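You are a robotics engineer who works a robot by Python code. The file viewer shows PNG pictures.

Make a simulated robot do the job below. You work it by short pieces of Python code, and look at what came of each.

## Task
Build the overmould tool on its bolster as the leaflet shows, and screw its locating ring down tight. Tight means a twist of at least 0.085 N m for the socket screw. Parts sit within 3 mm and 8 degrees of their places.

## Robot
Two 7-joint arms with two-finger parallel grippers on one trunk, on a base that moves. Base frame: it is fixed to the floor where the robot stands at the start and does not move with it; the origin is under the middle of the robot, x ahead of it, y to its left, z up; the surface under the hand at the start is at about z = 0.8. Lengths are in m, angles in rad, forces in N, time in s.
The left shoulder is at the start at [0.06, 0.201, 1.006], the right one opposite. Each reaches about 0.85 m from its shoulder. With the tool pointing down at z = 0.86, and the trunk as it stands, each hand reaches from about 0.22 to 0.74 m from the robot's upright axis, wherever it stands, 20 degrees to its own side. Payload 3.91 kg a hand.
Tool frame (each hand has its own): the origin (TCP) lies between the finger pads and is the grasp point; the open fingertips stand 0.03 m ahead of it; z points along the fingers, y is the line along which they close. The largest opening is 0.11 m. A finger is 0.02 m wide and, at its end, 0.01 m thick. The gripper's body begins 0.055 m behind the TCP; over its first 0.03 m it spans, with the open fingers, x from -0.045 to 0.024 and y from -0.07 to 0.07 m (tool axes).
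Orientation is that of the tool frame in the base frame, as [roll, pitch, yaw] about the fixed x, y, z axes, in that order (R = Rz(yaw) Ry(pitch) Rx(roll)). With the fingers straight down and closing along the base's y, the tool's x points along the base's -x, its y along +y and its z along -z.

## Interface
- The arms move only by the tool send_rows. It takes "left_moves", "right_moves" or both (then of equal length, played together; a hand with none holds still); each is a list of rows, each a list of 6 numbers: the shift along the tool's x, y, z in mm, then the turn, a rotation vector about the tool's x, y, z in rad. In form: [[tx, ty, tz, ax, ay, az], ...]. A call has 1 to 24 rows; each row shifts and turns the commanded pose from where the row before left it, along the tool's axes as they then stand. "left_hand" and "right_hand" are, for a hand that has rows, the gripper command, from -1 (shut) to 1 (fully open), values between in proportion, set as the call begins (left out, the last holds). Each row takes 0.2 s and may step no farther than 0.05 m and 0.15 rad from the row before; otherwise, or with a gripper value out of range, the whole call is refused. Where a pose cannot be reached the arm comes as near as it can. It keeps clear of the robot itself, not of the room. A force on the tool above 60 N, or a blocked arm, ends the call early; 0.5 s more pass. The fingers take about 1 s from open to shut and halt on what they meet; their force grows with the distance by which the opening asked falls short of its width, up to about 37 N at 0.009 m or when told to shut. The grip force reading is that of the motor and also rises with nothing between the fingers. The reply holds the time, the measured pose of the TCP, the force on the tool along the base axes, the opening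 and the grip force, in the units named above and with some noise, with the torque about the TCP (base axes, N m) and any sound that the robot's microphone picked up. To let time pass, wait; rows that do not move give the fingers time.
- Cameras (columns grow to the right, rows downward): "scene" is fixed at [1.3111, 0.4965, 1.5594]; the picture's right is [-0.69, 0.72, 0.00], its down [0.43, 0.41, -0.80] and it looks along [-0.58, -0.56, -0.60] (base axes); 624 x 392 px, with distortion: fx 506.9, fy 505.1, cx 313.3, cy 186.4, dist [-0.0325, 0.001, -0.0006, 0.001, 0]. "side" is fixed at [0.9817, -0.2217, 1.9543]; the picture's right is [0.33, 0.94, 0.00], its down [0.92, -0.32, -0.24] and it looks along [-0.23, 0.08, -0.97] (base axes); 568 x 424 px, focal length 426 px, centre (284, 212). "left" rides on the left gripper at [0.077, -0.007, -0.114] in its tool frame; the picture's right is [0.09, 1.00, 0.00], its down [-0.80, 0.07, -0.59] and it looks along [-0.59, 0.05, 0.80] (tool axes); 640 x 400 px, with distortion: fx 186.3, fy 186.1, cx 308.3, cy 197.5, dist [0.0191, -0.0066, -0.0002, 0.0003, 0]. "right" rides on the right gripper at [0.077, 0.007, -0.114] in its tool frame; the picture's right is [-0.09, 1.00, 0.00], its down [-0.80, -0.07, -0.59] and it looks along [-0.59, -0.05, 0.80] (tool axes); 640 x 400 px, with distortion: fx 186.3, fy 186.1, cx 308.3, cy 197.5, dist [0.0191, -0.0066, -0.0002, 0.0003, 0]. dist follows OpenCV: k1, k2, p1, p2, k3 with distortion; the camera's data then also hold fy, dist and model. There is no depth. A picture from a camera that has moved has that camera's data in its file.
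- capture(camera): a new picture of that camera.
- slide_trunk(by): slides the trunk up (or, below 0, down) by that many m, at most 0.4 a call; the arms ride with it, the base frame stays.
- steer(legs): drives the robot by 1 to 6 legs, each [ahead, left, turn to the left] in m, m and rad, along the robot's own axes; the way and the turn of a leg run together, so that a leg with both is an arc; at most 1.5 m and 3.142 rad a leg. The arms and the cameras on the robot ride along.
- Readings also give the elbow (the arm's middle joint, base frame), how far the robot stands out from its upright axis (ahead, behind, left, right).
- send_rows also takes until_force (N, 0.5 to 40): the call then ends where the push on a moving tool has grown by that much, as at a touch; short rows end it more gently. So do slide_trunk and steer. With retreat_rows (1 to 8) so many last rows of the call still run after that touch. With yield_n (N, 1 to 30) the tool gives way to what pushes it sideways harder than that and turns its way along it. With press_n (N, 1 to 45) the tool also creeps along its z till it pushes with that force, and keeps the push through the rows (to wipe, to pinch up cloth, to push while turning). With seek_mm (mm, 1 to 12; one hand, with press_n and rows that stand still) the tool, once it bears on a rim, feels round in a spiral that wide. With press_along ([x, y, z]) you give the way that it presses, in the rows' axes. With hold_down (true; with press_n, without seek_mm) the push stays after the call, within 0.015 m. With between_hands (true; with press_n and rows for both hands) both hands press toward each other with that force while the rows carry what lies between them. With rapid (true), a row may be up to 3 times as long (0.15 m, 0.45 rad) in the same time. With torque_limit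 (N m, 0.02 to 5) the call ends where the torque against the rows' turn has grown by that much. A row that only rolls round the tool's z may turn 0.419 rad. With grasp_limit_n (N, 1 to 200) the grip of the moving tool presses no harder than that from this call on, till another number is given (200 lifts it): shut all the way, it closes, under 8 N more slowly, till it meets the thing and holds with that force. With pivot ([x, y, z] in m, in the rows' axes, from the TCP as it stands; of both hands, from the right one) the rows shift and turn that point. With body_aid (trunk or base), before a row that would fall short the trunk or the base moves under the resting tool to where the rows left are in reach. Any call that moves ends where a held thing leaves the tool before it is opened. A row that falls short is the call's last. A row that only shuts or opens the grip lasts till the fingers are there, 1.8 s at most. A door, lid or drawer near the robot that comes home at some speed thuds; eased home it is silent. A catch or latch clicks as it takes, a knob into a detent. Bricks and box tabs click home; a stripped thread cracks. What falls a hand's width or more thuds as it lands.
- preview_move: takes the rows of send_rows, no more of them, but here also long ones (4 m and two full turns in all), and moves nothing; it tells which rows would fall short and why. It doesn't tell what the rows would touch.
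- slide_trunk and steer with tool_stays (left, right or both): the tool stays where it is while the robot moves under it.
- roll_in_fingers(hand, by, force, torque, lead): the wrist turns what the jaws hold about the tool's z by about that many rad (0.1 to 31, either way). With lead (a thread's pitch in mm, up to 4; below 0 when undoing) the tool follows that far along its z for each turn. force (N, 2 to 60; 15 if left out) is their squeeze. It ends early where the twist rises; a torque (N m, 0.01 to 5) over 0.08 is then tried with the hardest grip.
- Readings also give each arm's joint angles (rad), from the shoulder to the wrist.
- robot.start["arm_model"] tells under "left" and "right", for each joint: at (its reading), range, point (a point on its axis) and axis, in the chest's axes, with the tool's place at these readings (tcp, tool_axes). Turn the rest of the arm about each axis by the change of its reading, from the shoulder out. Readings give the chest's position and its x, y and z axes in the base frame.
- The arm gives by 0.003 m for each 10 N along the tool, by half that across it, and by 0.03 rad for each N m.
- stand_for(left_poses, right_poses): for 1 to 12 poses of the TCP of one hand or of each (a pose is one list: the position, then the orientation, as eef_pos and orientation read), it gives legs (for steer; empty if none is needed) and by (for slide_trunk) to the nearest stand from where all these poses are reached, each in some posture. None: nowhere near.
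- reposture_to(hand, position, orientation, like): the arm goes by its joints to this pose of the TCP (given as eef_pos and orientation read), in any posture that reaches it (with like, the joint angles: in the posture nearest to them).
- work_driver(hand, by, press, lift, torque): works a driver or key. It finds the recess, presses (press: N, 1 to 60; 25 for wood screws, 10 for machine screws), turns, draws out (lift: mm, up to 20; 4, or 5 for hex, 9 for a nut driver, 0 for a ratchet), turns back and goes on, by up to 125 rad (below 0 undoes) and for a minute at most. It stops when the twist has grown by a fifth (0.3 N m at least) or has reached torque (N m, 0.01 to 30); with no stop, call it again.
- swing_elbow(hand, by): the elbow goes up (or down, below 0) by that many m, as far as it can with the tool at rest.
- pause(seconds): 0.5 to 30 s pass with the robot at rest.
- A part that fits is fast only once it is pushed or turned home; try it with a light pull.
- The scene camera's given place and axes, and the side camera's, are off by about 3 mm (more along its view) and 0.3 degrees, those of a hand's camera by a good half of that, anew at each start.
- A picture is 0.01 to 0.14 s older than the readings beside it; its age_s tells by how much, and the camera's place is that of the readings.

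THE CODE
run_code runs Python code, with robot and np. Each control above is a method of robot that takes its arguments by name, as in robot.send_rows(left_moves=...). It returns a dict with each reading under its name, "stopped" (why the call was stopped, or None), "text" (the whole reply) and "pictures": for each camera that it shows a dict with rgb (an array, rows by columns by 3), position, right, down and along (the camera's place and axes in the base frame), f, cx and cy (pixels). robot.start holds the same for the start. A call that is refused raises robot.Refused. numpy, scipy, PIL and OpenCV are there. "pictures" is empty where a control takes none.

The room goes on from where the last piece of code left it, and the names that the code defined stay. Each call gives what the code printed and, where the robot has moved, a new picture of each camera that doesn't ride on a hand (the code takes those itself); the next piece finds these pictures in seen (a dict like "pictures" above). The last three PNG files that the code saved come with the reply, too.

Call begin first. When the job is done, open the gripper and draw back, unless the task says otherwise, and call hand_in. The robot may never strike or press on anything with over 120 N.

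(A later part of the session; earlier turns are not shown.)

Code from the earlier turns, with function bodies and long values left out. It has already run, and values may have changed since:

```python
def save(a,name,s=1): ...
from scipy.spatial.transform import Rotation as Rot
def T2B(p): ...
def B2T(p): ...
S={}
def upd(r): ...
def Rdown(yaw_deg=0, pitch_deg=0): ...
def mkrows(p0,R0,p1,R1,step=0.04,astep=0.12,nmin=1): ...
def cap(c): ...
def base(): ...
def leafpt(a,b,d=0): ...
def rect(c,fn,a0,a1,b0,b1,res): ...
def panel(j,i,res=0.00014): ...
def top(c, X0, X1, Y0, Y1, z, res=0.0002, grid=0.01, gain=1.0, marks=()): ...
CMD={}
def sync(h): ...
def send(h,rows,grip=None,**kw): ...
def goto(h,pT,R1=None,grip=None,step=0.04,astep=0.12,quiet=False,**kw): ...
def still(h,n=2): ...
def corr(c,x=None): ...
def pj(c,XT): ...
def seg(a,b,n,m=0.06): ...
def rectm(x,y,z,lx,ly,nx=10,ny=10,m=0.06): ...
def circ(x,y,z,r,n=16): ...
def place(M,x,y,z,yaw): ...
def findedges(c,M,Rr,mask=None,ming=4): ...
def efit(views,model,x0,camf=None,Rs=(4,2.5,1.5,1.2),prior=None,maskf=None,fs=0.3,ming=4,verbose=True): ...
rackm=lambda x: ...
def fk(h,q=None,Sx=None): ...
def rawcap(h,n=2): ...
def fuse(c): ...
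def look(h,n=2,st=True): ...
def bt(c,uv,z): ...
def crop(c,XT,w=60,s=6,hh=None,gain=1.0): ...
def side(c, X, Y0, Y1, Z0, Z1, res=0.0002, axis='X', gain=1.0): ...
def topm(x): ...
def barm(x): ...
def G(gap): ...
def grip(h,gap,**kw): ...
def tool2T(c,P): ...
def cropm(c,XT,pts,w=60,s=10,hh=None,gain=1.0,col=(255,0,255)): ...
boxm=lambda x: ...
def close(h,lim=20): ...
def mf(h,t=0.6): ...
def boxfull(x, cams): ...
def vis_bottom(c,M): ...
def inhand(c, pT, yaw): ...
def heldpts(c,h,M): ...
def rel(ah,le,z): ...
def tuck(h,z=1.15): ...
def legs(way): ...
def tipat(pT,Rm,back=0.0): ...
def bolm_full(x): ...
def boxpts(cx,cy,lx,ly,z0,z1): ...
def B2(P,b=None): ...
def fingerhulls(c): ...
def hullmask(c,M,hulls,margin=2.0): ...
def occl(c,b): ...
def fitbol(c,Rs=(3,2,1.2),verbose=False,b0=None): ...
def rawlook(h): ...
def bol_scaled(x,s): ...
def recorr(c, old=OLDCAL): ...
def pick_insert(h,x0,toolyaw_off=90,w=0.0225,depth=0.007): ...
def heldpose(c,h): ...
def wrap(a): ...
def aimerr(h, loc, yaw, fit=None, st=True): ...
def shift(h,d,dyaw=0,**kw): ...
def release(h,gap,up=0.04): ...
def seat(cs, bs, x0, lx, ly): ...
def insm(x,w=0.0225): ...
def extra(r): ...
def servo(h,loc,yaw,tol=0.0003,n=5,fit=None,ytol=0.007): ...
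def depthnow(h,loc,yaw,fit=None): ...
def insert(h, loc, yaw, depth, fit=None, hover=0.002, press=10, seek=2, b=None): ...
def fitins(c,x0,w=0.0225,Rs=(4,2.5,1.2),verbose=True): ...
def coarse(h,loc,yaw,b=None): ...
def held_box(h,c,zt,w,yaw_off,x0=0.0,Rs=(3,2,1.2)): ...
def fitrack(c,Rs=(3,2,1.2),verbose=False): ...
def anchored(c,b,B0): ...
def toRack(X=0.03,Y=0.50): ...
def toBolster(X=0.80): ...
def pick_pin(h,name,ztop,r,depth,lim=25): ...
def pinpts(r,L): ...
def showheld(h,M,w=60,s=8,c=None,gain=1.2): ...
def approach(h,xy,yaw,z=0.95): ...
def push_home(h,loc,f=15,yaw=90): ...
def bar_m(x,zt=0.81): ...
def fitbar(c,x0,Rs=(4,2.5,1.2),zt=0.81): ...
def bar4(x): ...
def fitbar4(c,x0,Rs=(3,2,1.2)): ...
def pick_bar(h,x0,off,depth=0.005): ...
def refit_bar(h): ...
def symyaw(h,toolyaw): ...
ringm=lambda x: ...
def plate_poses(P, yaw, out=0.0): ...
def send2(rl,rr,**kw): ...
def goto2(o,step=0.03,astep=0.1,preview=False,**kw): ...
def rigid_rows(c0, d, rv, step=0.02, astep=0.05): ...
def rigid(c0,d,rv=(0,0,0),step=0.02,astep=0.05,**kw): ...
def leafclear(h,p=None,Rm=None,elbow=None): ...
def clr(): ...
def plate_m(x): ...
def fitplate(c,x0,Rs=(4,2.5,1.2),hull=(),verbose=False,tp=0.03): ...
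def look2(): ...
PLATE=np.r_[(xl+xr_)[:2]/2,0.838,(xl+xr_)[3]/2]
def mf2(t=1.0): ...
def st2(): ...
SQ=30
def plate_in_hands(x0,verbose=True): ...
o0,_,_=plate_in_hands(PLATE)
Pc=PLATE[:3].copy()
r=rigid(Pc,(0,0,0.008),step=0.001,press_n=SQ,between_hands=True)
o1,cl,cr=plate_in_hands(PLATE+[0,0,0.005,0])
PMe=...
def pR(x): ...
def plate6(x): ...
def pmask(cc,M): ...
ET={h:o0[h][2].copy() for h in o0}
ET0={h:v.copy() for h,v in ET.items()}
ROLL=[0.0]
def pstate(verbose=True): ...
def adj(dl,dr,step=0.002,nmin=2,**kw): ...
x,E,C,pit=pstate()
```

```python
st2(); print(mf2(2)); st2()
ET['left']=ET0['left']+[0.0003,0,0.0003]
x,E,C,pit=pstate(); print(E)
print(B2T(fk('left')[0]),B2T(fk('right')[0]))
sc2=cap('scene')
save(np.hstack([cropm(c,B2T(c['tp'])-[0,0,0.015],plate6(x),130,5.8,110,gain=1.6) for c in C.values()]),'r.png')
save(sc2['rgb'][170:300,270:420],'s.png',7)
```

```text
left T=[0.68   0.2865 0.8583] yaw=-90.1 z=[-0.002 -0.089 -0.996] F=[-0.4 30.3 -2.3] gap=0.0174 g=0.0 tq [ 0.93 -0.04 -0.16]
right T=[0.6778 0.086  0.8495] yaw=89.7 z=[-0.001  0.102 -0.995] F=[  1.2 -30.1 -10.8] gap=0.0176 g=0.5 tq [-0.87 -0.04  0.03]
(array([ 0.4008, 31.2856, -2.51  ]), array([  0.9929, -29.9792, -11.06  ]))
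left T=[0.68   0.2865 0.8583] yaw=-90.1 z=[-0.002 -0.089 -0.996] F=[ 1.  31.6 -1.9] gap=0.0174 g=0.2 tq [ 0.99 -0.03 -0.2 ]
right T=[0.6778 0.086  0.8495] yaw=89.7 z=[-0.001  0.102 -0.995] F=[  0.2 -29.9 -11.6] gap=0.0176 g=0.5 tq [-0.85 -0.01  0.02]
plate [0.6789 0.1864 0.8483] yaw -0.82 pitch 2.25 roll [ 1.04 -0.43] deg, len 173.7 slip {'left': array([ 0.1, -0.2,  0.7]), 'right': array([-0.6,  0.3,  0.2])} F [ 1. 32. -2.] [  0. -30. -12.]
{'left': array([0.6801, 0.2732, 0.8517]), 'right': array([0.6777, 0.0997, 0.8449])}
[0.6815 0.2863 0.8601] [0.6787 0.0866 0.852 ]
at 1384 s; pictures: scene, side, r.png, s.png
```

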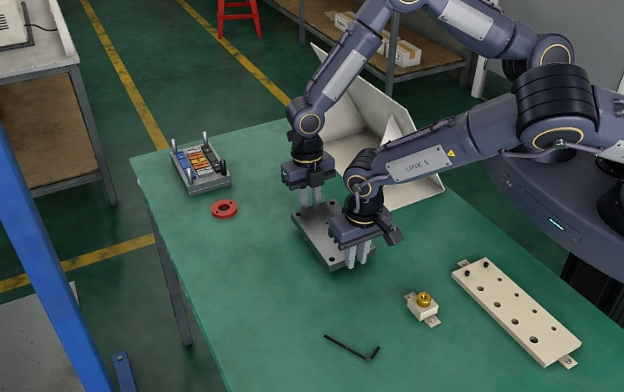

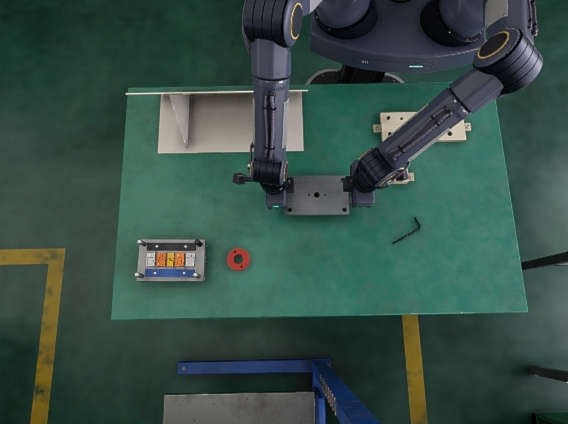

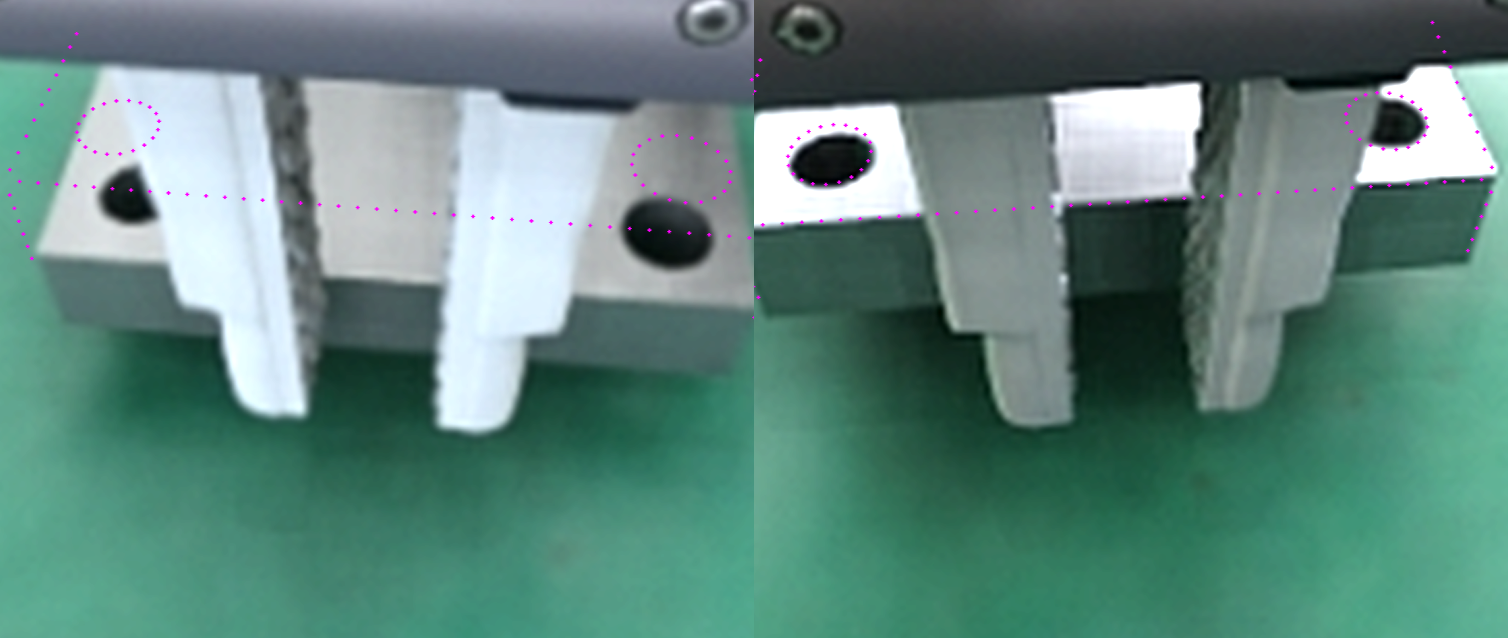

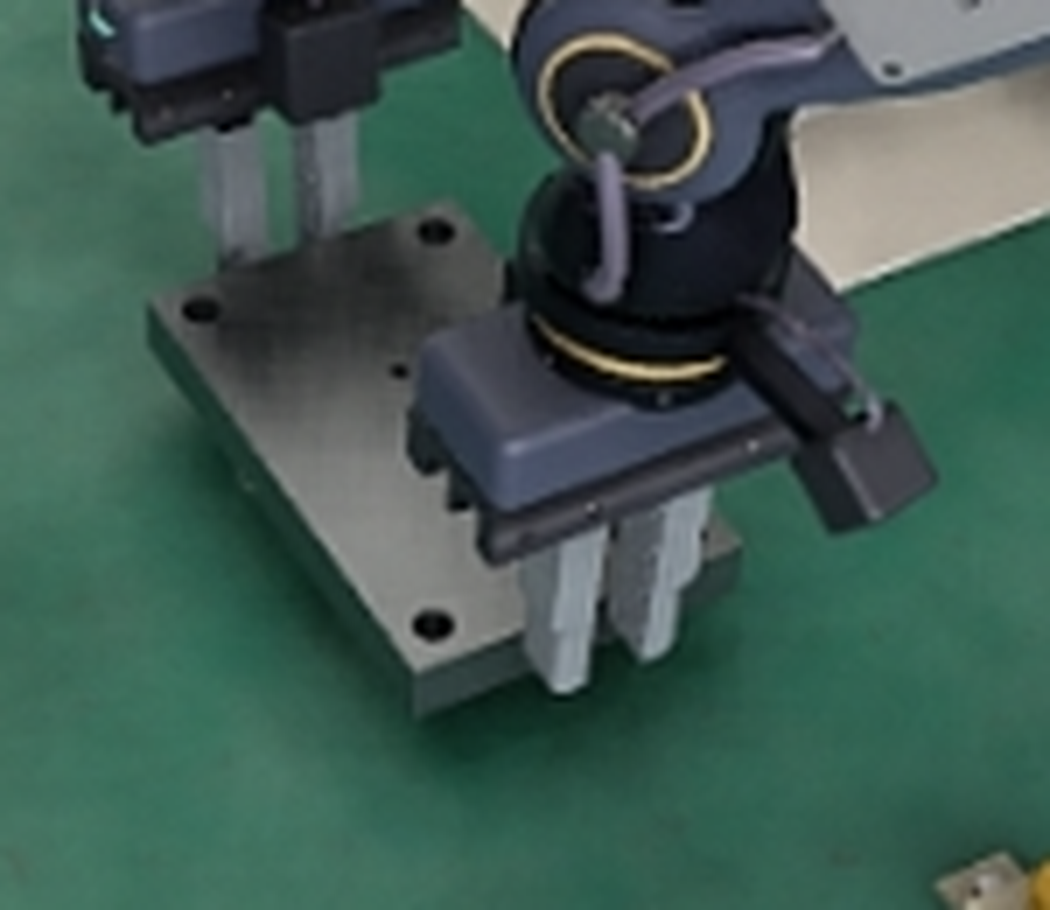

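```python
adj((0,0,-0.001),(0,0,-0.006),step=0.001); st2()
adj((0,0,0),(0,0,-0.004),step=0.001,press_n=20); st2()
r=send2([[0]*6]*10,[[0]*6]*10,press_n=4,between_hands=True); st2()
sync('left'); sync('right')
R={h:[[float(v) for v in np.r_[CMD[h][1].T@T2B([0,s*0.002,0])*1000,0,0,0]]]*6 for h,s in(('left',1),('right',-1))}
r=send2(R['left'],R['right']); print(extra(r)); st2()
sync('left'); sync('right')
goto2(plate_poses(np.r_[PLATE[:2],0.885],0,0.012)); clr()
cl,cr=look2()
for c in(cl,cr): print(fitplate(c,PLATE,Rs=(6,4,2.5,1.2),verbose=True))
save(np.hstack([cropm(c,B2T(c['tp'])-[0,0,0.035],plate_m(PLATE),170,4.5,110) for c in(cl,cr)]),'r.png')
```

```text
left T=[0.6802 0.2846 0.8571] yaw=-90.2 z=[-0.002 -0.093 -0.996] F=[ 0.2 30.9  0.2] gap=0.0174 g=0.1 tq [ 0.84  0.   -0.18]
right T=[0.6782 0.0865 0.8436] yaw=89.7 z=[ 0.     0.102 -0.995] F=[  1.2 -29.8 -11.8] gap=0.0176 g=0.4 tq [-0.87  0.06  0.01]
left T=[0.6799 0.2858 0.8595] yaw=-90.2 z=[-0.001 -0.108 -0.994] F=[ 0.4 21.5 -0.4] gap=0.0174 g=0.0 tq [ 0.61  0.01 -0.15]
right T=[0.6766 0.086  0.8436] yaw=89.6 z=[-0.002  0.118 -0.993] F=[ -1.4 -18.7  -3.7] gap=0.0176 g=0.3 tq [-0.56  0.03 -0.03]
left T=[0.6786 0.2859 0.8611] yaw=-90.0 z=[ 0.003 -0.133 -0.991] F=[0.2 4.4 0.2] gap=0.0174 g=0.1 tq [ 0.14  0.   -0.07]
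right T=[0.6789 0.0843 0.8426] yaw=89.9 z=[-0.     0.138 -0.99 ] F=[-1.3 -5.8 -0.2] gap=0.0173 g=0.1 tq [-0.11  0.03 -0.05]
[]
left T=[0.6767 0.2975 0.8614] yaw=-90.1 z=[ 0.001 -0.141 -0.99 ] F=[ 0.  -0.7 -0.2] gap=0.0174 g=0.0 tq [-0.01 -0.    0.03]
right T=[0.6795 0.0735 0.8433] yaw=90.1 z=[ 0.     0.144 -0.99 ] F=[-0.9  0.5  0. ] gap=0.0176 g=0.0 tq [-0.02  0.02  0.02]
left T=[0.6808 0.2954 0.8886] yaw=-90.1 z=[ 0.002 -0.141 -0.99 ] F=[ 0.2 -0.   1.3] gap=0.0174 g=0.1 err [ 1.9 -1.8 -0.8] elbow [0.54 0.54 1.28]
right T=[0.679  0.074  0.8905] yaw=90.0 z=[-0.001  0.138 -0.99 ] F=[ 0.2 -0.5 -0.1] gap=0.0176 g=0.1 err [0.2 1.8 1.1] elbow [0.45 0.07 1.31]
leaflet clearance hand/arm {'left': array([0.169, 0.186]), 'right': array([0.126, 0.076])}
n 40 med|r| 0.08 px inl 1.00
[ 0.6791  0.1852  0.8381 -0.0025]
n 39 med|r| 0.07 px inl 1.00
[ 0.6788  0.1856  0.8385 -0.0061]
at 1392 s; pictures: scene, side, r.png
```

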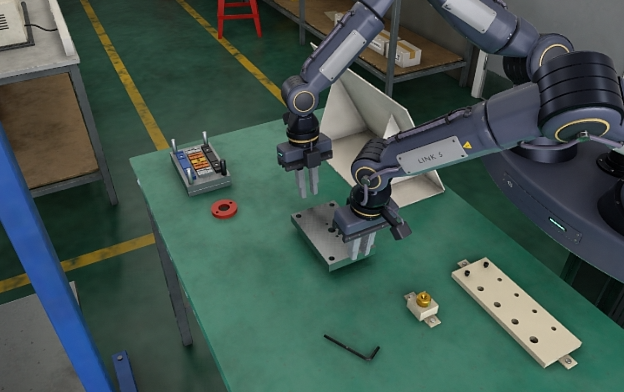

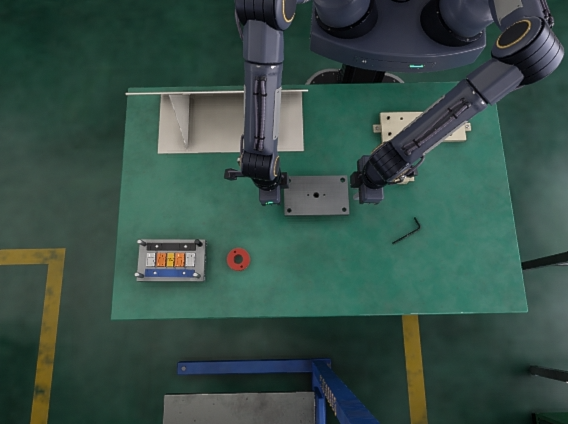

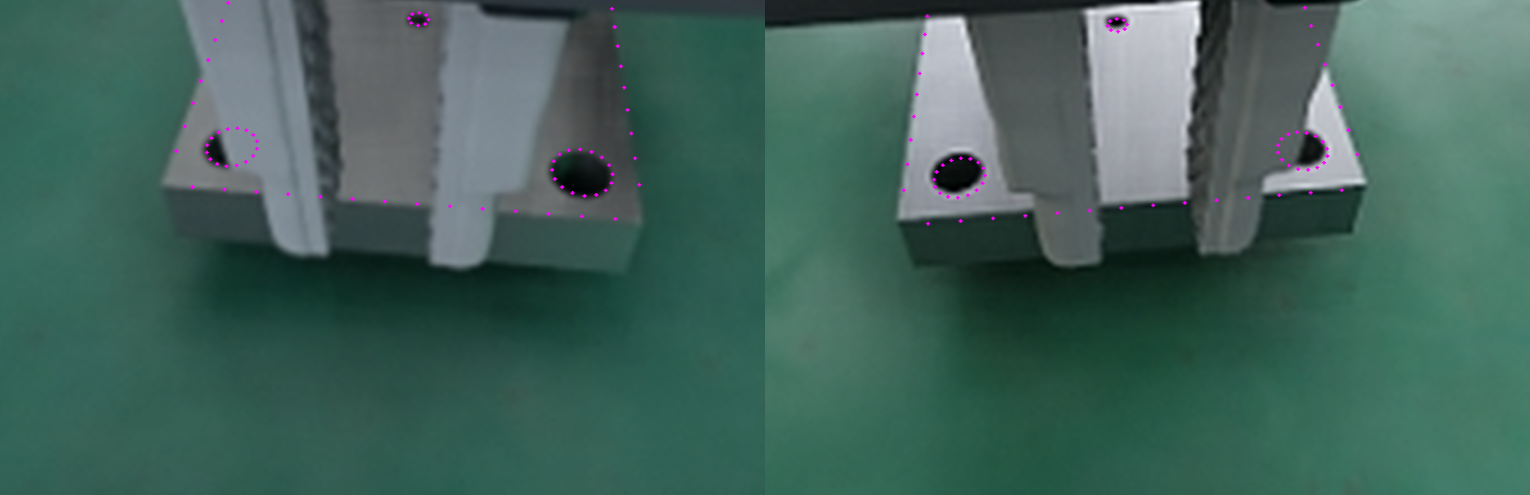

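```python
TILT=27; SE=0.008
def plate_poses(P,yaw,out=0.0):
    o={}
    for h,s in(('left',1),('right',-1)):
        Rm=Rdown(np.degrees(yaw)-90*s,TILT); cpt=np.array(P)+Rot.from_euler('z',yaw).apply([0,s*(0.087+out),-0.020])
        o[h]=(cpt-B2T(Rm@[-0.01,0,0.03-SE]),Rm)
    return o
PLATE=np.array([0.679,0.1853,0.838,-0.003])
grip('left',0.022); grip('right',0.022)
o=plate_poses(np.r_[PLATE[:2],0.90],PLATE[3],0.012); goto2(o,preview=True); goto2(o); clr()
r=upd(robot.swing_elbow(hand='right',by=0.1)); print(B2T(S['right_elbow'])); clr(); sync('right')
goto2(plate_poses(np.r_[PLATE[:2],0.865],PLATE[3],0.012)); clr()
goto2(plate_poses(PLATE[:3],PLATE[3],0.012),preview=True)
```

```text
every row is in reach
left T=[0.6815 0.3023 0.8952] yaw=-90.0 z=[ 0.    -0.454 -0.891] F=[-0.   0.1 -0.2] gap=0.0215 g=0.1 err [ 2.1 -0.9  0.1] elbow [0.56 0.62 1.26]
right T=[0.6786 0.0697 0.8953] yaw=89.9 z=[-0.003  0.454 -0.891] F=[ 0.1 -0.3  0.7] gap=0.0216 g=0.0 err [-0.   2.3  0.2] elbow [0.44 0.02 1.27]
leaflet clearance hand/arm {'left': array([0.2  , 0.239]), 'right': array([0.123, 0.054])}
[0.4476 0.0292 1.2821]
leaflet clearance hand/arm {'left': array([0.2  , 0.239]), 'right': array([0.124, 0.058])}
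left T=[0.681  0.3018 0.8599] yaw=-90.0 z=[ 0.001 -0.453 -0.892] F=[0.1 0.1 0.3] gap=0.0215 g=0.1 err [ 1.6 -1.4 -0.2] elbow [0.57 0.61 1.24]
right T=[0.6782 0.0649 0.8601] yaw=90.0 z=[ 0.002  0.452 -0.892] F=[-0.2  0.6 -1. ] gap=0.0216 g=0.0 err [-0.5 -2.5  0. ] elbow [0.45 0.02 1.26]
leaflet clearance hand/arm {'left': array([0.212, 0.24 ]), 'right': array([0.114, 0.04 ])}
every row is in reach
at 1396 s; pictures: scene, side
```

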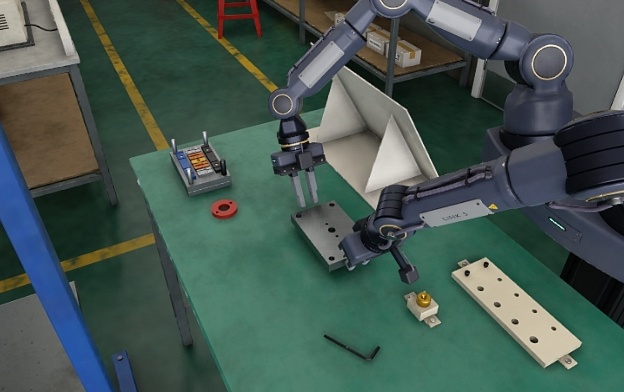

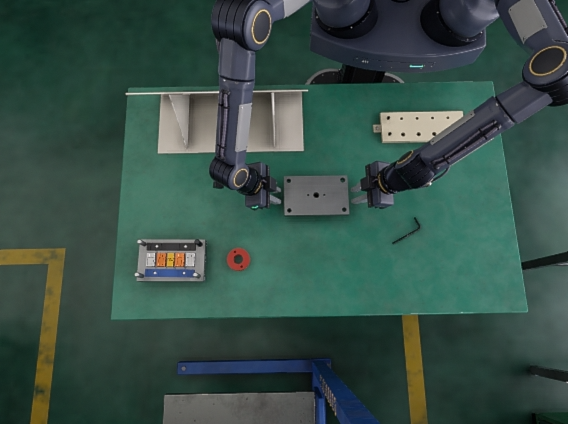

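```python
r=upd(robot.steer(legs=[[0.05,0,0]],tool_stays='both')); print(r['stopped'],base()); sync('left'); sync('right'); clr()
def settle2(o,n=3,tol=0.0007):
    # close the loop on the measured poses
    for i in range(n):
        send2([[0]*6],[[0]*6]); C=dict(zip(('left','right'),look2()))
        e={h:o[h][0]-B2T(C[h]['tp']) for h in o}; print({h:(v*1000).round(1) for h,v in e.items()})
        if max(np.abs(v).max() for v in e.values())<tol: break
        goto2q({h:(B2T(CMD[h][0])+e[h]*0.8,o[h][1]) for h in o})
def goto2q(o,step=0.03,**kw):
    n=max(len(mkrows(*CMD[h],T2B(o[h][0]),o[h][1],step,0.1)) for h in o)
    R={h:mkrows(*CMD[h],T2B(o[h][0]),o[h][1],step,0.1,n) for h in o}
    return send2(R['left'],R['right'],**kw)
o=plate_poses(np.r_[PLATE[:2],0.846],PLATE[3],0.008); goto2(o,step=0.01); settle2(o); clr()
r=goto2q({h:(B2T(CMD[h][0])+[0,0,-0.008],o[h][1]) for h in o},step=0.002,until_force=4); st2()
r=goto2q({h:(B2T(CMD[h][0])+[0,-s*0.0075,0],o[h][1]) for h,s in(('left',1),('right',-1))},step=0.002,until_force=4); st2(); clr()
cl,cr=look2()
for c in(cl,cr): print(fitplate(c,PLATE,verbose=True),B2T(c['tp']))
save(np.hstack([cropm(c,B2T(c['tp'])-[0,0,0.01],plate6(np.r_[PLATE,0,0]),170,4.5,110) for c in(cl,cr)]),'r.png')
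```

```text
None [ 0.2149  0.4173 -5.775 ]
leaflet clearance hand/arm {'left': array([0.213, 0.241]), 'right': array([0.114, 0.057])}
left T=[0.6785 0.299  0.8424] yaw=-90.0 z=[ 0.001 -0.453 -0.892] F=[ 0.6  0.5 -1.2] gap=0.0215 g=0.1 err [-0.8 -0.2  1.3] elbow [0.61 0.59 1.26]
right T=[0.6767 0.0718 0.8412] yaw=89.8 z=[ 0.003  0.451 -0.892] F=[ 0.  -1.  -0.3] gap=0.0216 g=0.0 err [-2.   0.4  0.1] elbow [0.48 0.   1.27]
{'left': array([ 0.9,  0.6, -0.6]), 'right': array([ 2.3, -0.5,  0.2])}
{'left': array([ 0.2, -0.6,  0.3]), 'right': array([-2.2,  1.2, -1.1])}
{'left': array([-1.4, -0.1, -1.7]), 'right': array([ 0.6, -0.4, -0.1])}
leaflet clearance hand/arm {'left': array([0.216, 0.24 ]), 'right': array([0.11 , 0.049])}
left T=[0.6802 0.2997 0.834 ] yaw=-90.0 z=[ 0.001 -0.453 -0.892] F=[-0.1 -0.   0.1] gap=0.0215 g=0.1 tq [0.   0.02 0.01]
right T=[0.6781 0.0711 0.833 ] yaw=89.8 z=[ 0.003  0.451 -0.892] F=[-0.2 -0.3  0.2] gap=0.0216 g=0.0 tq [0.02 0.02 0.02]
left T=[0.6781 0.2904 0.8336] yaw=-90.0 z=[ 0.001 -0.453 -0.892] F=[ 0.2 -0.5 -0.2] gap=0.0215 g=0.0 tq [-0.03  0.01 -0.04]
right T=[0.6777 0.0797 0.8323] yaw=89.8 z=[ 0.003  0.451 -0.892] F=[ 0.2 -1.3  0. ] gap=0.0216 g=0.1 tq [ 0.04 -0.03  0.  ]
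leaflet clearance hand/arm {'left': array([0.209, 0.234]), 'right': array([0.107, 0.046])}
n 16 med|r| 0.03 px inl 1.00
[ 0.6791  0.1856  0.8382 -0.0031] [0.6783 0.2916 0.8332]
n 14 med|r| 0.03 px inl 1.00
[ 0.6795  0.1823  0.8388 -0.008 ] [0.6781 0.0791 0.8323]
at 1404 s; pictures: scene, side, r.png
```

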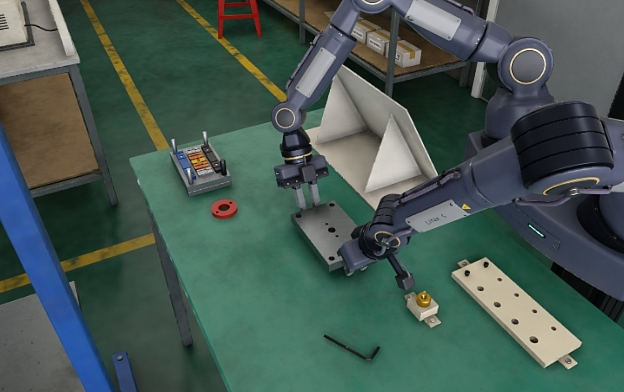

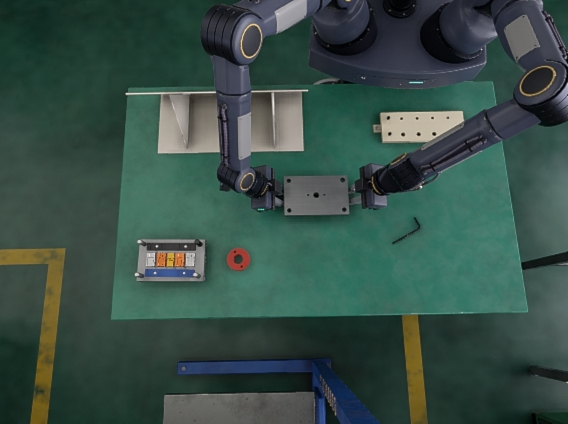

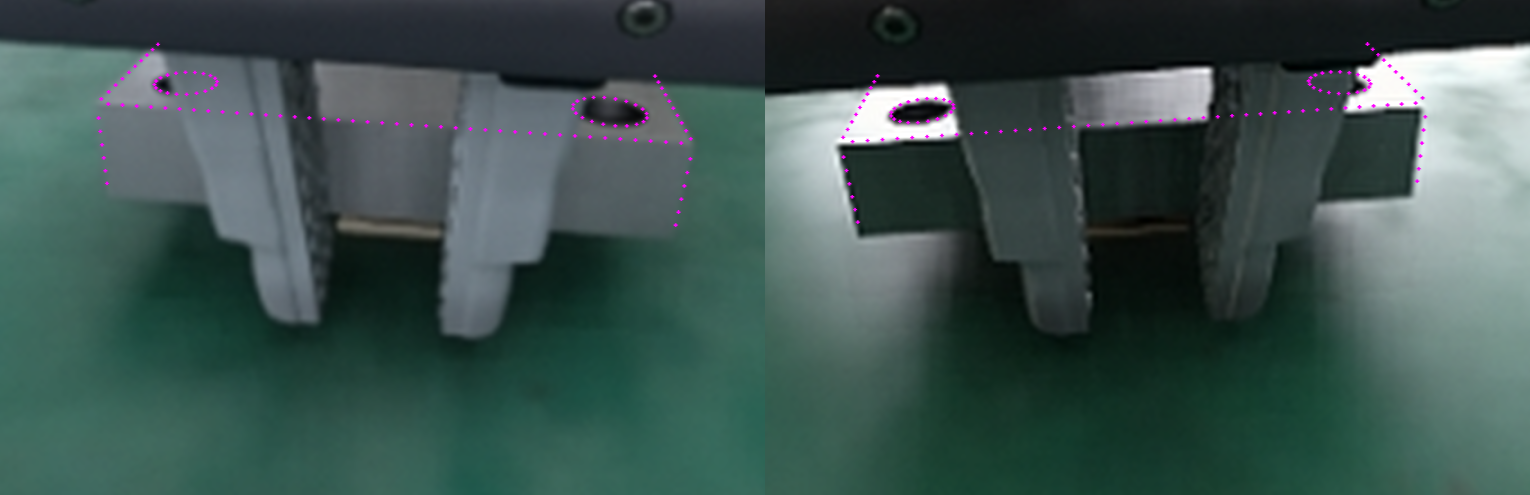

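```python
SQ=36
PMe=np.vstack([seg((-0.055,s*0.087,z),(0.055,s*0.087,z),40,0.02) for s in(1,-1) for z in(0,-0.02)]+[seg((a*0.055,s*0.087,0),(a*0.055,s*0.05,0),10) for s in(1,-1) for a in(1,-1)]
   +[circ(a*0.042,s*0.074,0,0.0071 if (a,s)==(-1,1) else 0.0061,16) for s in(1,-1) for a in(1,-1)]+[seg((a*0.055,s*0.087,0),(a*0.055,s*0.087,-0.02),10,0.12) for s in(1,-1) for a in(1,-1)])
r=send2([[0]*6]*12,[[0]*6]*12,press_n=SQ,between_hands=True); print(extra(r)); st2()
cl,cr=look2(); ROLL=[0.0]
ET={h:c['tR'].T@(T2B(B2((0,s*0.087,0),PLATE)[0])-c['tp']) for h,c,s in(('left',cl,1),('right',cr,-1))}; ET0={h:v.copy() for h,v in ET.items()}
x,E,C,pit=pstate(); ET0={h:v.copy() for h,v in ET.items()}; print(ET0)
def showp(x,C,extra_pts=None,hh=100,dz=0.01):
    return np.hstack([cropm(c,B2T(c['tp'])-[0,0,dz],plate6(x)[PMe[:,1]*s>0][::2] if extra_pts is None else np.vstack([plate6(x)[PMe[:,1]*s>0][::2],extra_pts]),170,4.5,hh) for c,s in zip(C.values(),(1,-1))])
im0=showp(x,C)
adj((0,0,0.006),(0,0,0.006),step=0.001); st2()
adj((0,0,0.006),(0,0,0.006),step=0.001); print(mf2()); st2()
x,E,C,pit=pstate()
save(np.vstack([im0,showp(x,C)]),'r.png')
```

```text
[]
left T=[0.6783 0.2886 0.8326] yaw=-90.3 z=[-0.007 -0.419 -0.908] F=[-1.  38.1  5.6] gap=0.0215 g=0.1 tq [ 0.52 -0.07 -0.21]
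right T=[0.6786 0.0803 0.8327] yaw=89.6 z=[ 0.006  0.418 -0.909] F=[ -0.3 -33.1  -3. ] gap=0.0212 g=0.0 tq [-0.57 -0.01  0.13]
plate [0.6789 0.1856 0.8385] yaw -0.26 pitch 0.41 roll [-0.03  0.03] deg, len 173.8 slip {'left': array([-0.3, -0. , -1.1]), 'right': array([-0.3,  0.3,  0.3])} F [-1. 38.  6.] [ -0. -33.  -3.]
{'left': array([-0.0182,  0.0006,  0.0011]), 'right': array([-0.0183,  0.0001,  0.0031])}
left T=[0.678  0.2886 0.8322] yaw=-90.2 z=[-0.007 -0.409 -0.913] F=[ 0.  36.6 -8.4] gap=0.0215 g=0.1 tq [ 0.77 -0.07 -0.23]
right T=[0.6781 0.0802 0.8352] yaw=89.7 z=[ 0.003  0.411 -0.911] F=[  1.1 -35.4 -13.7] gap=0.0212 g=0.2 tq [-0.79 -0.05  0.13]
(array([ -0.0815,  36.3454, -14.9   ]), array([  0.249 , -36.3749, -13.21  ]))
left T=[0.6785 0.2888 0.8346] yaw=-90.0 z=[-0.008 -0.407 -0.913] F=[  0.2  36.2 -14.9] gap=0.0215 g=0.0 tq [ 0.75 -0.07 -0.21]
right T=[0.6787 0.0817 0.8416] yaw=89.7 z=[ 0.     0.41  -0.912] F=[  0.5 -36.4 -13. ] gap=0.0212 g=0.1 tq [-0.77  0.08  0.15]
plate [0.6786 0.1862 0.8438] yaw -0.20 pitch -1.85 roll [0.31 0.26] deg, len 173.2 slip {'left': array([ 1. ,  0. , -0.5]), 'right': array([-0.5,  0.1,  0.2])} F [  0.  36. -15.] [  1. -36. -13.]
at 1411 s; pictures: scene, side, r.png
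```

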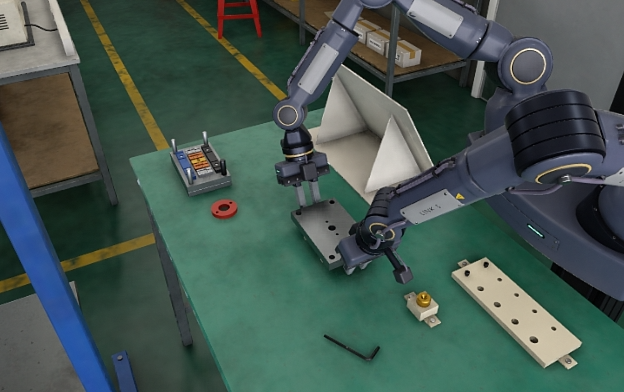

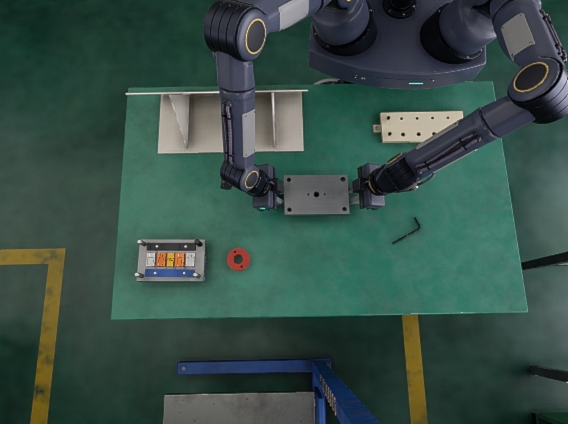

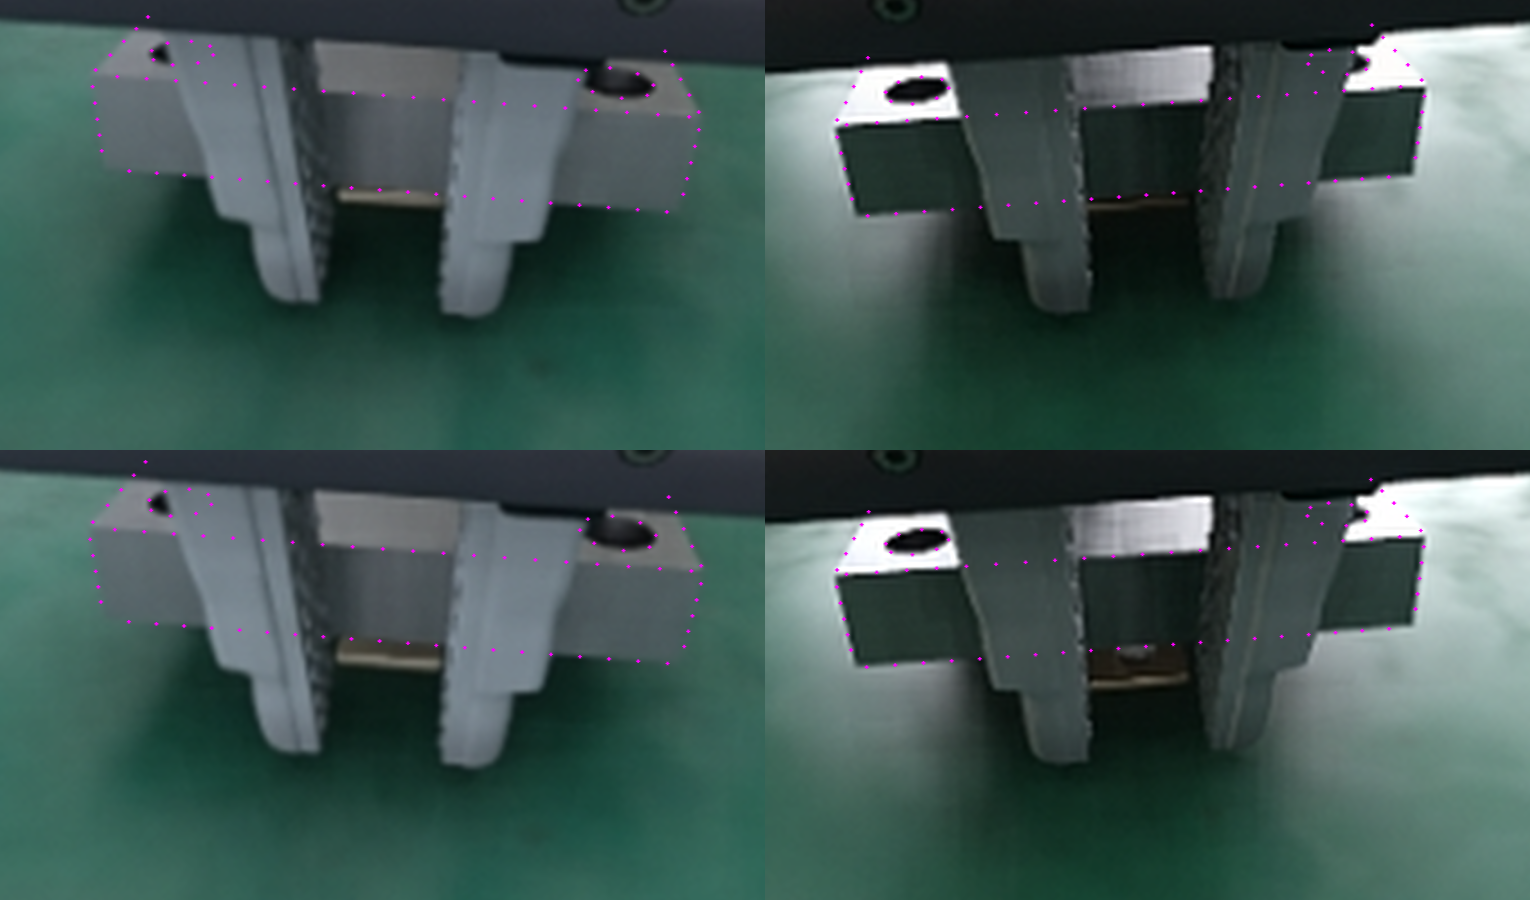

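```python
def level(x,pit,tol=0.3):
    if abs(np.degrees(pit))>tol:
        dz=-0.174*pit; adj((0,0,dz/2),(0,0,-dz/2),step=0.001)
adj((0,0,0.0056),(0,0,0),step=0.001); x,E,C,pit=pstate()
upd(robot.pause(seconds=15)); x,E,C,pit=pstate(); im0=showp(x,C)
adj((0,0,0.008),(0,0,0.008),step=0.002); x,E,C,pit=pstate()
def steer_keep(L):
    b0=np.array(S['robot x, y, heading']); r=upd(robot.steer(legs=L)); b1=np.array(S['robot x, y, heading'])
    Q=Rot.from_euler('z',b1[2]-b0[2]).as_matrix()
    for h in('left','right'):
        p,Rm=CMD[h]; CMD[h]=(np.r_[b1[:2],0]+Q@(p-np.r_[b0[:2],0]),Q@Rm)
    print('base',base().round(3),r['stopped'],extra(r)); assert not r['stopped']
    return r
steer_keep([[0,0.03,0]]); x,E,C,pit=pstate(); st2(); clr()
save(np.vstack([im0,showp(x,C)]),'r.png')
```

```text
plate [0.6782 0.1847 0.8468] yaw -1.10 pitch 0.90 roll [ 0.8 -0.2] deg, len 174.7 slip {'left': array([ 0.2,  0.4, -0.2]), 'right': array([ 0.3,  0.4, -0.1])} F [ -0.  37. -14.] [  0. -36. -14.]
plate [0.6781 0.1846 0.8467] yaw -1.12 pitch 0.98 roll [ 0.91 -0.23] deg, len 174.6 slip {'left': array([ 0.1,  0.4, -0.2]), 'right': array([ 0.3,  0.5, -0.1])} F [  1.  36. -14.] [ -0. -37. -14.]
plate [0.6781 0.1842 0.8543] yaw 0.37 pitch 0.80 roll [0.07 0.59] deg, len 174.2 slip {'left': array([ 0. , -0.3, -0.1]), 'right': array([ 0.4, -0.2, -0.3])} F [ -1.  36. -13.] [  0. -37. -14.]
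base [ 0.215  0.416 -5.89 ] stopped in leg 1: the robot was blocked (the scanner: something stands in the base's way); the commanded pose is now the measured one ['stops so far: 1', "stopped in leg 1: the robot was blocked (the scanner: something stands in the base's way); the commanded pose is now the measured one"]
Traceback (most recent call last):
  File "code84", line 15, in <module>
    steer_keep([[0,0.03,0]]); x,E,C,pit=pstate(); st2(); clr()
    ~~~~~~~~~~^^^^^^^^^^^^^^
  File "code84", line 13, in steer_keep
    print('base',base().round(3),r['stopped'],extra(r)); assert not r['stopped']
                                                                ^^^^^^^^^^^^^^^^
AssertionError
at 1430 s; pictures: scene, side
```

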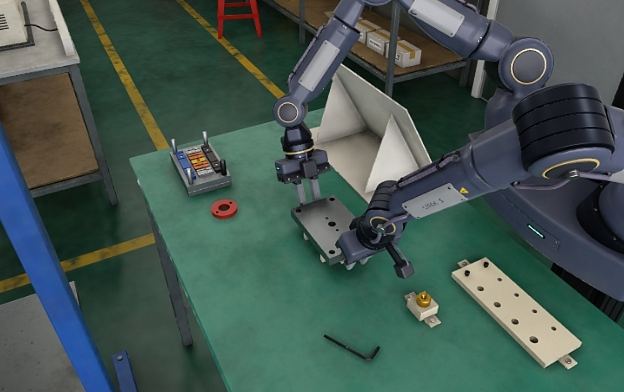

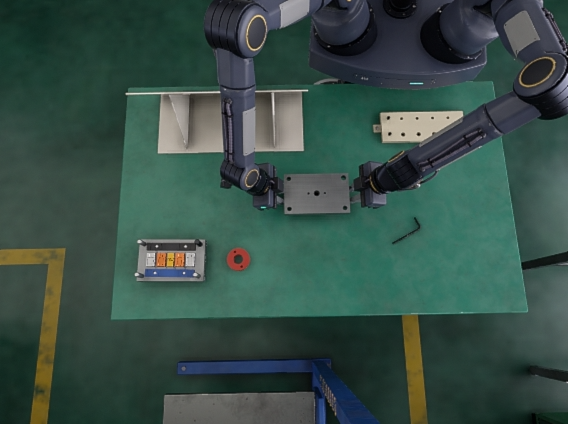

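```python
st2(); print(S['left_mean force'] if 'left_mean force' in S['text'] else '', S['text'][-400:])
x,E,C,pit=pstate()
save(np.vstack([im0,showp(x,C)]),'r.png')
```

```text
left T=[0.6782 0.2888 0.8494] yaw=-90.2 z=[-0.012 -0.408 -0.913] F=[ -0.4  37.5 -14.2] gap=0.0215 g=0.0 tq [ 0.76 -0.09 -0.24]
right T=[0.6775 0.0811 0.849 ] yaw=89.6 z=[ 0.001  0.409 -0.913] F=[  0.9 -36.8 -14.2] gap=0.0212 g=0.0 tq [-0.82  0.1   0.13]
  left (down, up): [-0.582, 0.008]
robot x, y, heading: [0.3338, 0.3291, -0.418]
stands out: [0.561, 0.287, 0.287, 0.434]
chest position: [0.336, 0.3272, 1.1387]
chest axes: [[0.9125, -0.4091, -0.0041], [0.4091, 0.9125, 0.0015], [0.0031, -0.003, 1.0]]
stops so far: 1
stopped in leg 1: the robot was blocked (the scanner: something stands in the base's way); the commanded pose is now the measured one
plate [0.6785 0.1855 0.8551] yaw -0.68 pitch 0.74 roll [0.6  0.09] deg, len 174.2 slip {'left': array([ 0.1,  0.2, -0.2]), 'right': array([ 0.3,  0.2, -0.1])} F [ -0.  38. -14.] [  1. -37. -14.]
at 1430 s; pictures: r.png
```

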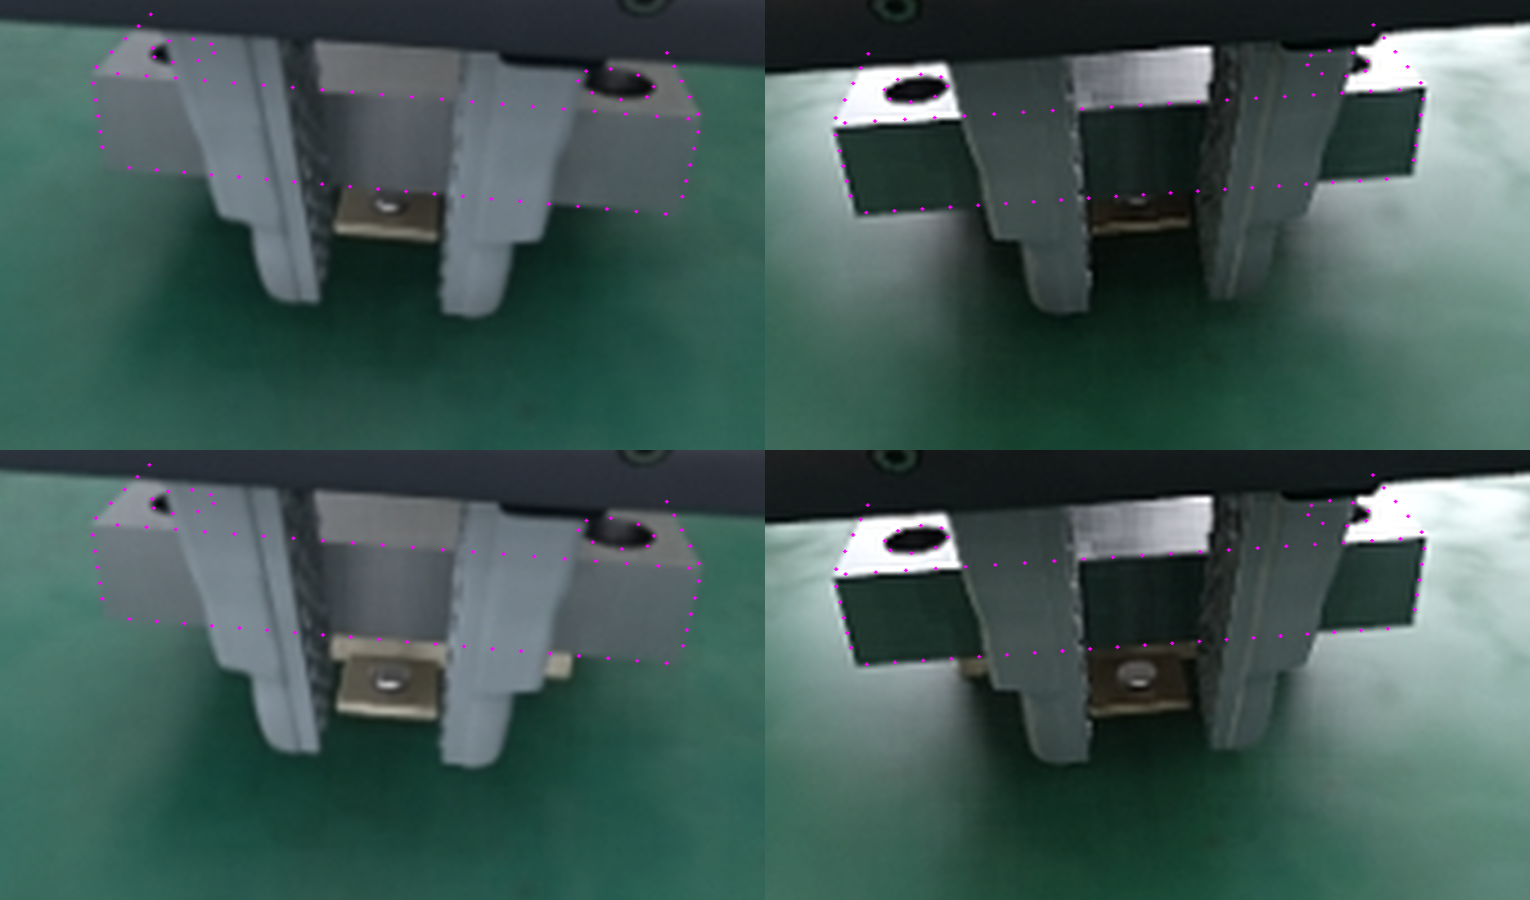

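```python
r=upd(robot.slide_trunk(by=-0.010)); print(r['stopped'],extra(r)); st2()
for h in CMD: CMD[h]=(CMD[h][0]-[0,0,0.010],CMD[h][1])
x,E,C,pit=pstate()
adj((0,0,0),(0,0,0),nmin=4); st2(); x,E,C,pit=pstate()
steer_keep([[-0.015,0,0]]); st2(); x,E,C,pit=pstate()
adj((0,0,0),(0,0,0),nmin=4); st2(); x,E,C,pit=pstate(); clr()
save(np.vstack([im0,showp(x,C)]),'r.png')
```

```text
None ['stops so far: 1']
left T=[0.6784 0.2899 0.8392] yaw=-90.3 z=[-0.011 -0.408 -0.913] F=[ -0.6  35.6 -13.6] gap=0.0215 g=0.1 tq [ 0.71  0.02 -0.23]
right T=[0.6789 0.0807 0.8386] yaw=89.5 z=[ 0.003  0.41  -0.912] F=[  0.6 -35.1 -14. ] gap=0.0212 g=0.1 tq [-0.81  0.06  0.09]
plate [0.6791 0.1854 0.8451] yaw -0.06 pitch 0.94 roll [0.23 0.41] deg, len 174.8 slip {'left': array([ 0. , -0.1, -0.1]), 'right': array([ 0.5, -0.1, -0.2])} F [ -1.  36. -14.] [  1. -35. -14.]
['stops so far: 1']
left T=[0.6783 0.2902 0.8387] yaw=-90.3 z=[-0.013 -0.408 -0.913] F=[ -0.1  37.1 -13.9] gap=0.0215 g=0.1 tq [ 0.72 -0.05 -0.26]
right T=[0.6776 0.0814 0.8377] yaw=89.5 z=[ 0.003  0.41  -0.912] F=[  0.9 -37.2 -14.9] gap=0.0212 g=0.1 tq [-0.79  0.05  0.11]
plate [0.6783 0.186  0.8448] yaw -0.61 pitch 0.91 roll [0.48 0.17] deg, len 174.3 slip {'left': array([ 0.1,  0.1, -0.1]), 'right': array([ 0.4,  0.1, -0.2])} F [ -0.  37. -14.] [  1. -37. -15.]
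base [ 0.198  0.421 -6.004] None ['stops so far: 1']
left T=[0.663  0.2901 0.8386] yaw=-90.3 z=[-0.013 -0.408 -0.913] F=[ -0.8  36.3 -13.1] gap=0.0215 g=0.1 tq [ 0.72 -0.04 -0.28]
right T=[0.6623 0.083  0.8389] yaw=89.5 z=[ 0.002  0.409 -0.913] F=[  0.5 -37.  -14.8] gap=0.0212 g=0.0 tq [-0.83  0.    0.08]
plate [0.6636 0.1873 0.8444] yaw -0.43 pitch 0.65 roll [0.39 0.28] deg, len 173.1 slip {'left': array([ 0.2,  0.1, -0.2]), 'right': array([ 0.4,  0. , -0.2])} F [ -1.  36. -13.] [  0. -37. -15.]
['stops so far: 1']
left T=[0.6633 0.2899 0.8387] yaw=-90.2 z=[-0.012 -0.408 -0.913] F=[ -0.3  36.2 -12.4] gap=0.0215 g=0.0 tq [ 0.72 -0.05 -0.25]
right T=[0.6628 0.0828 0.8385] yaw=89.5 z=[ 0.003  0.41  -0.912] F=[ -0.1 -36.3 -14.6] gap=0.0212 g=0.0 tq [-0.79  0.01  0.11]
plate [0.664  0.187  0.8443] yaw -0.40 pitch 0.83 roll [0.44 0.26] deg, len 173.2 slip {'left': array([ 0.1,  0.1, -0.2]), 'right': array([ 0.4,  0. , -0.2])} F [ -0.  36. -12.] [ -0. -36. -15.]
leaflet clearance hand/arm {'left': array([0.196, 0.217]), 'right': array([0.093, 0.037])}
at 1435 s; pictures: scene, side, r.png
```

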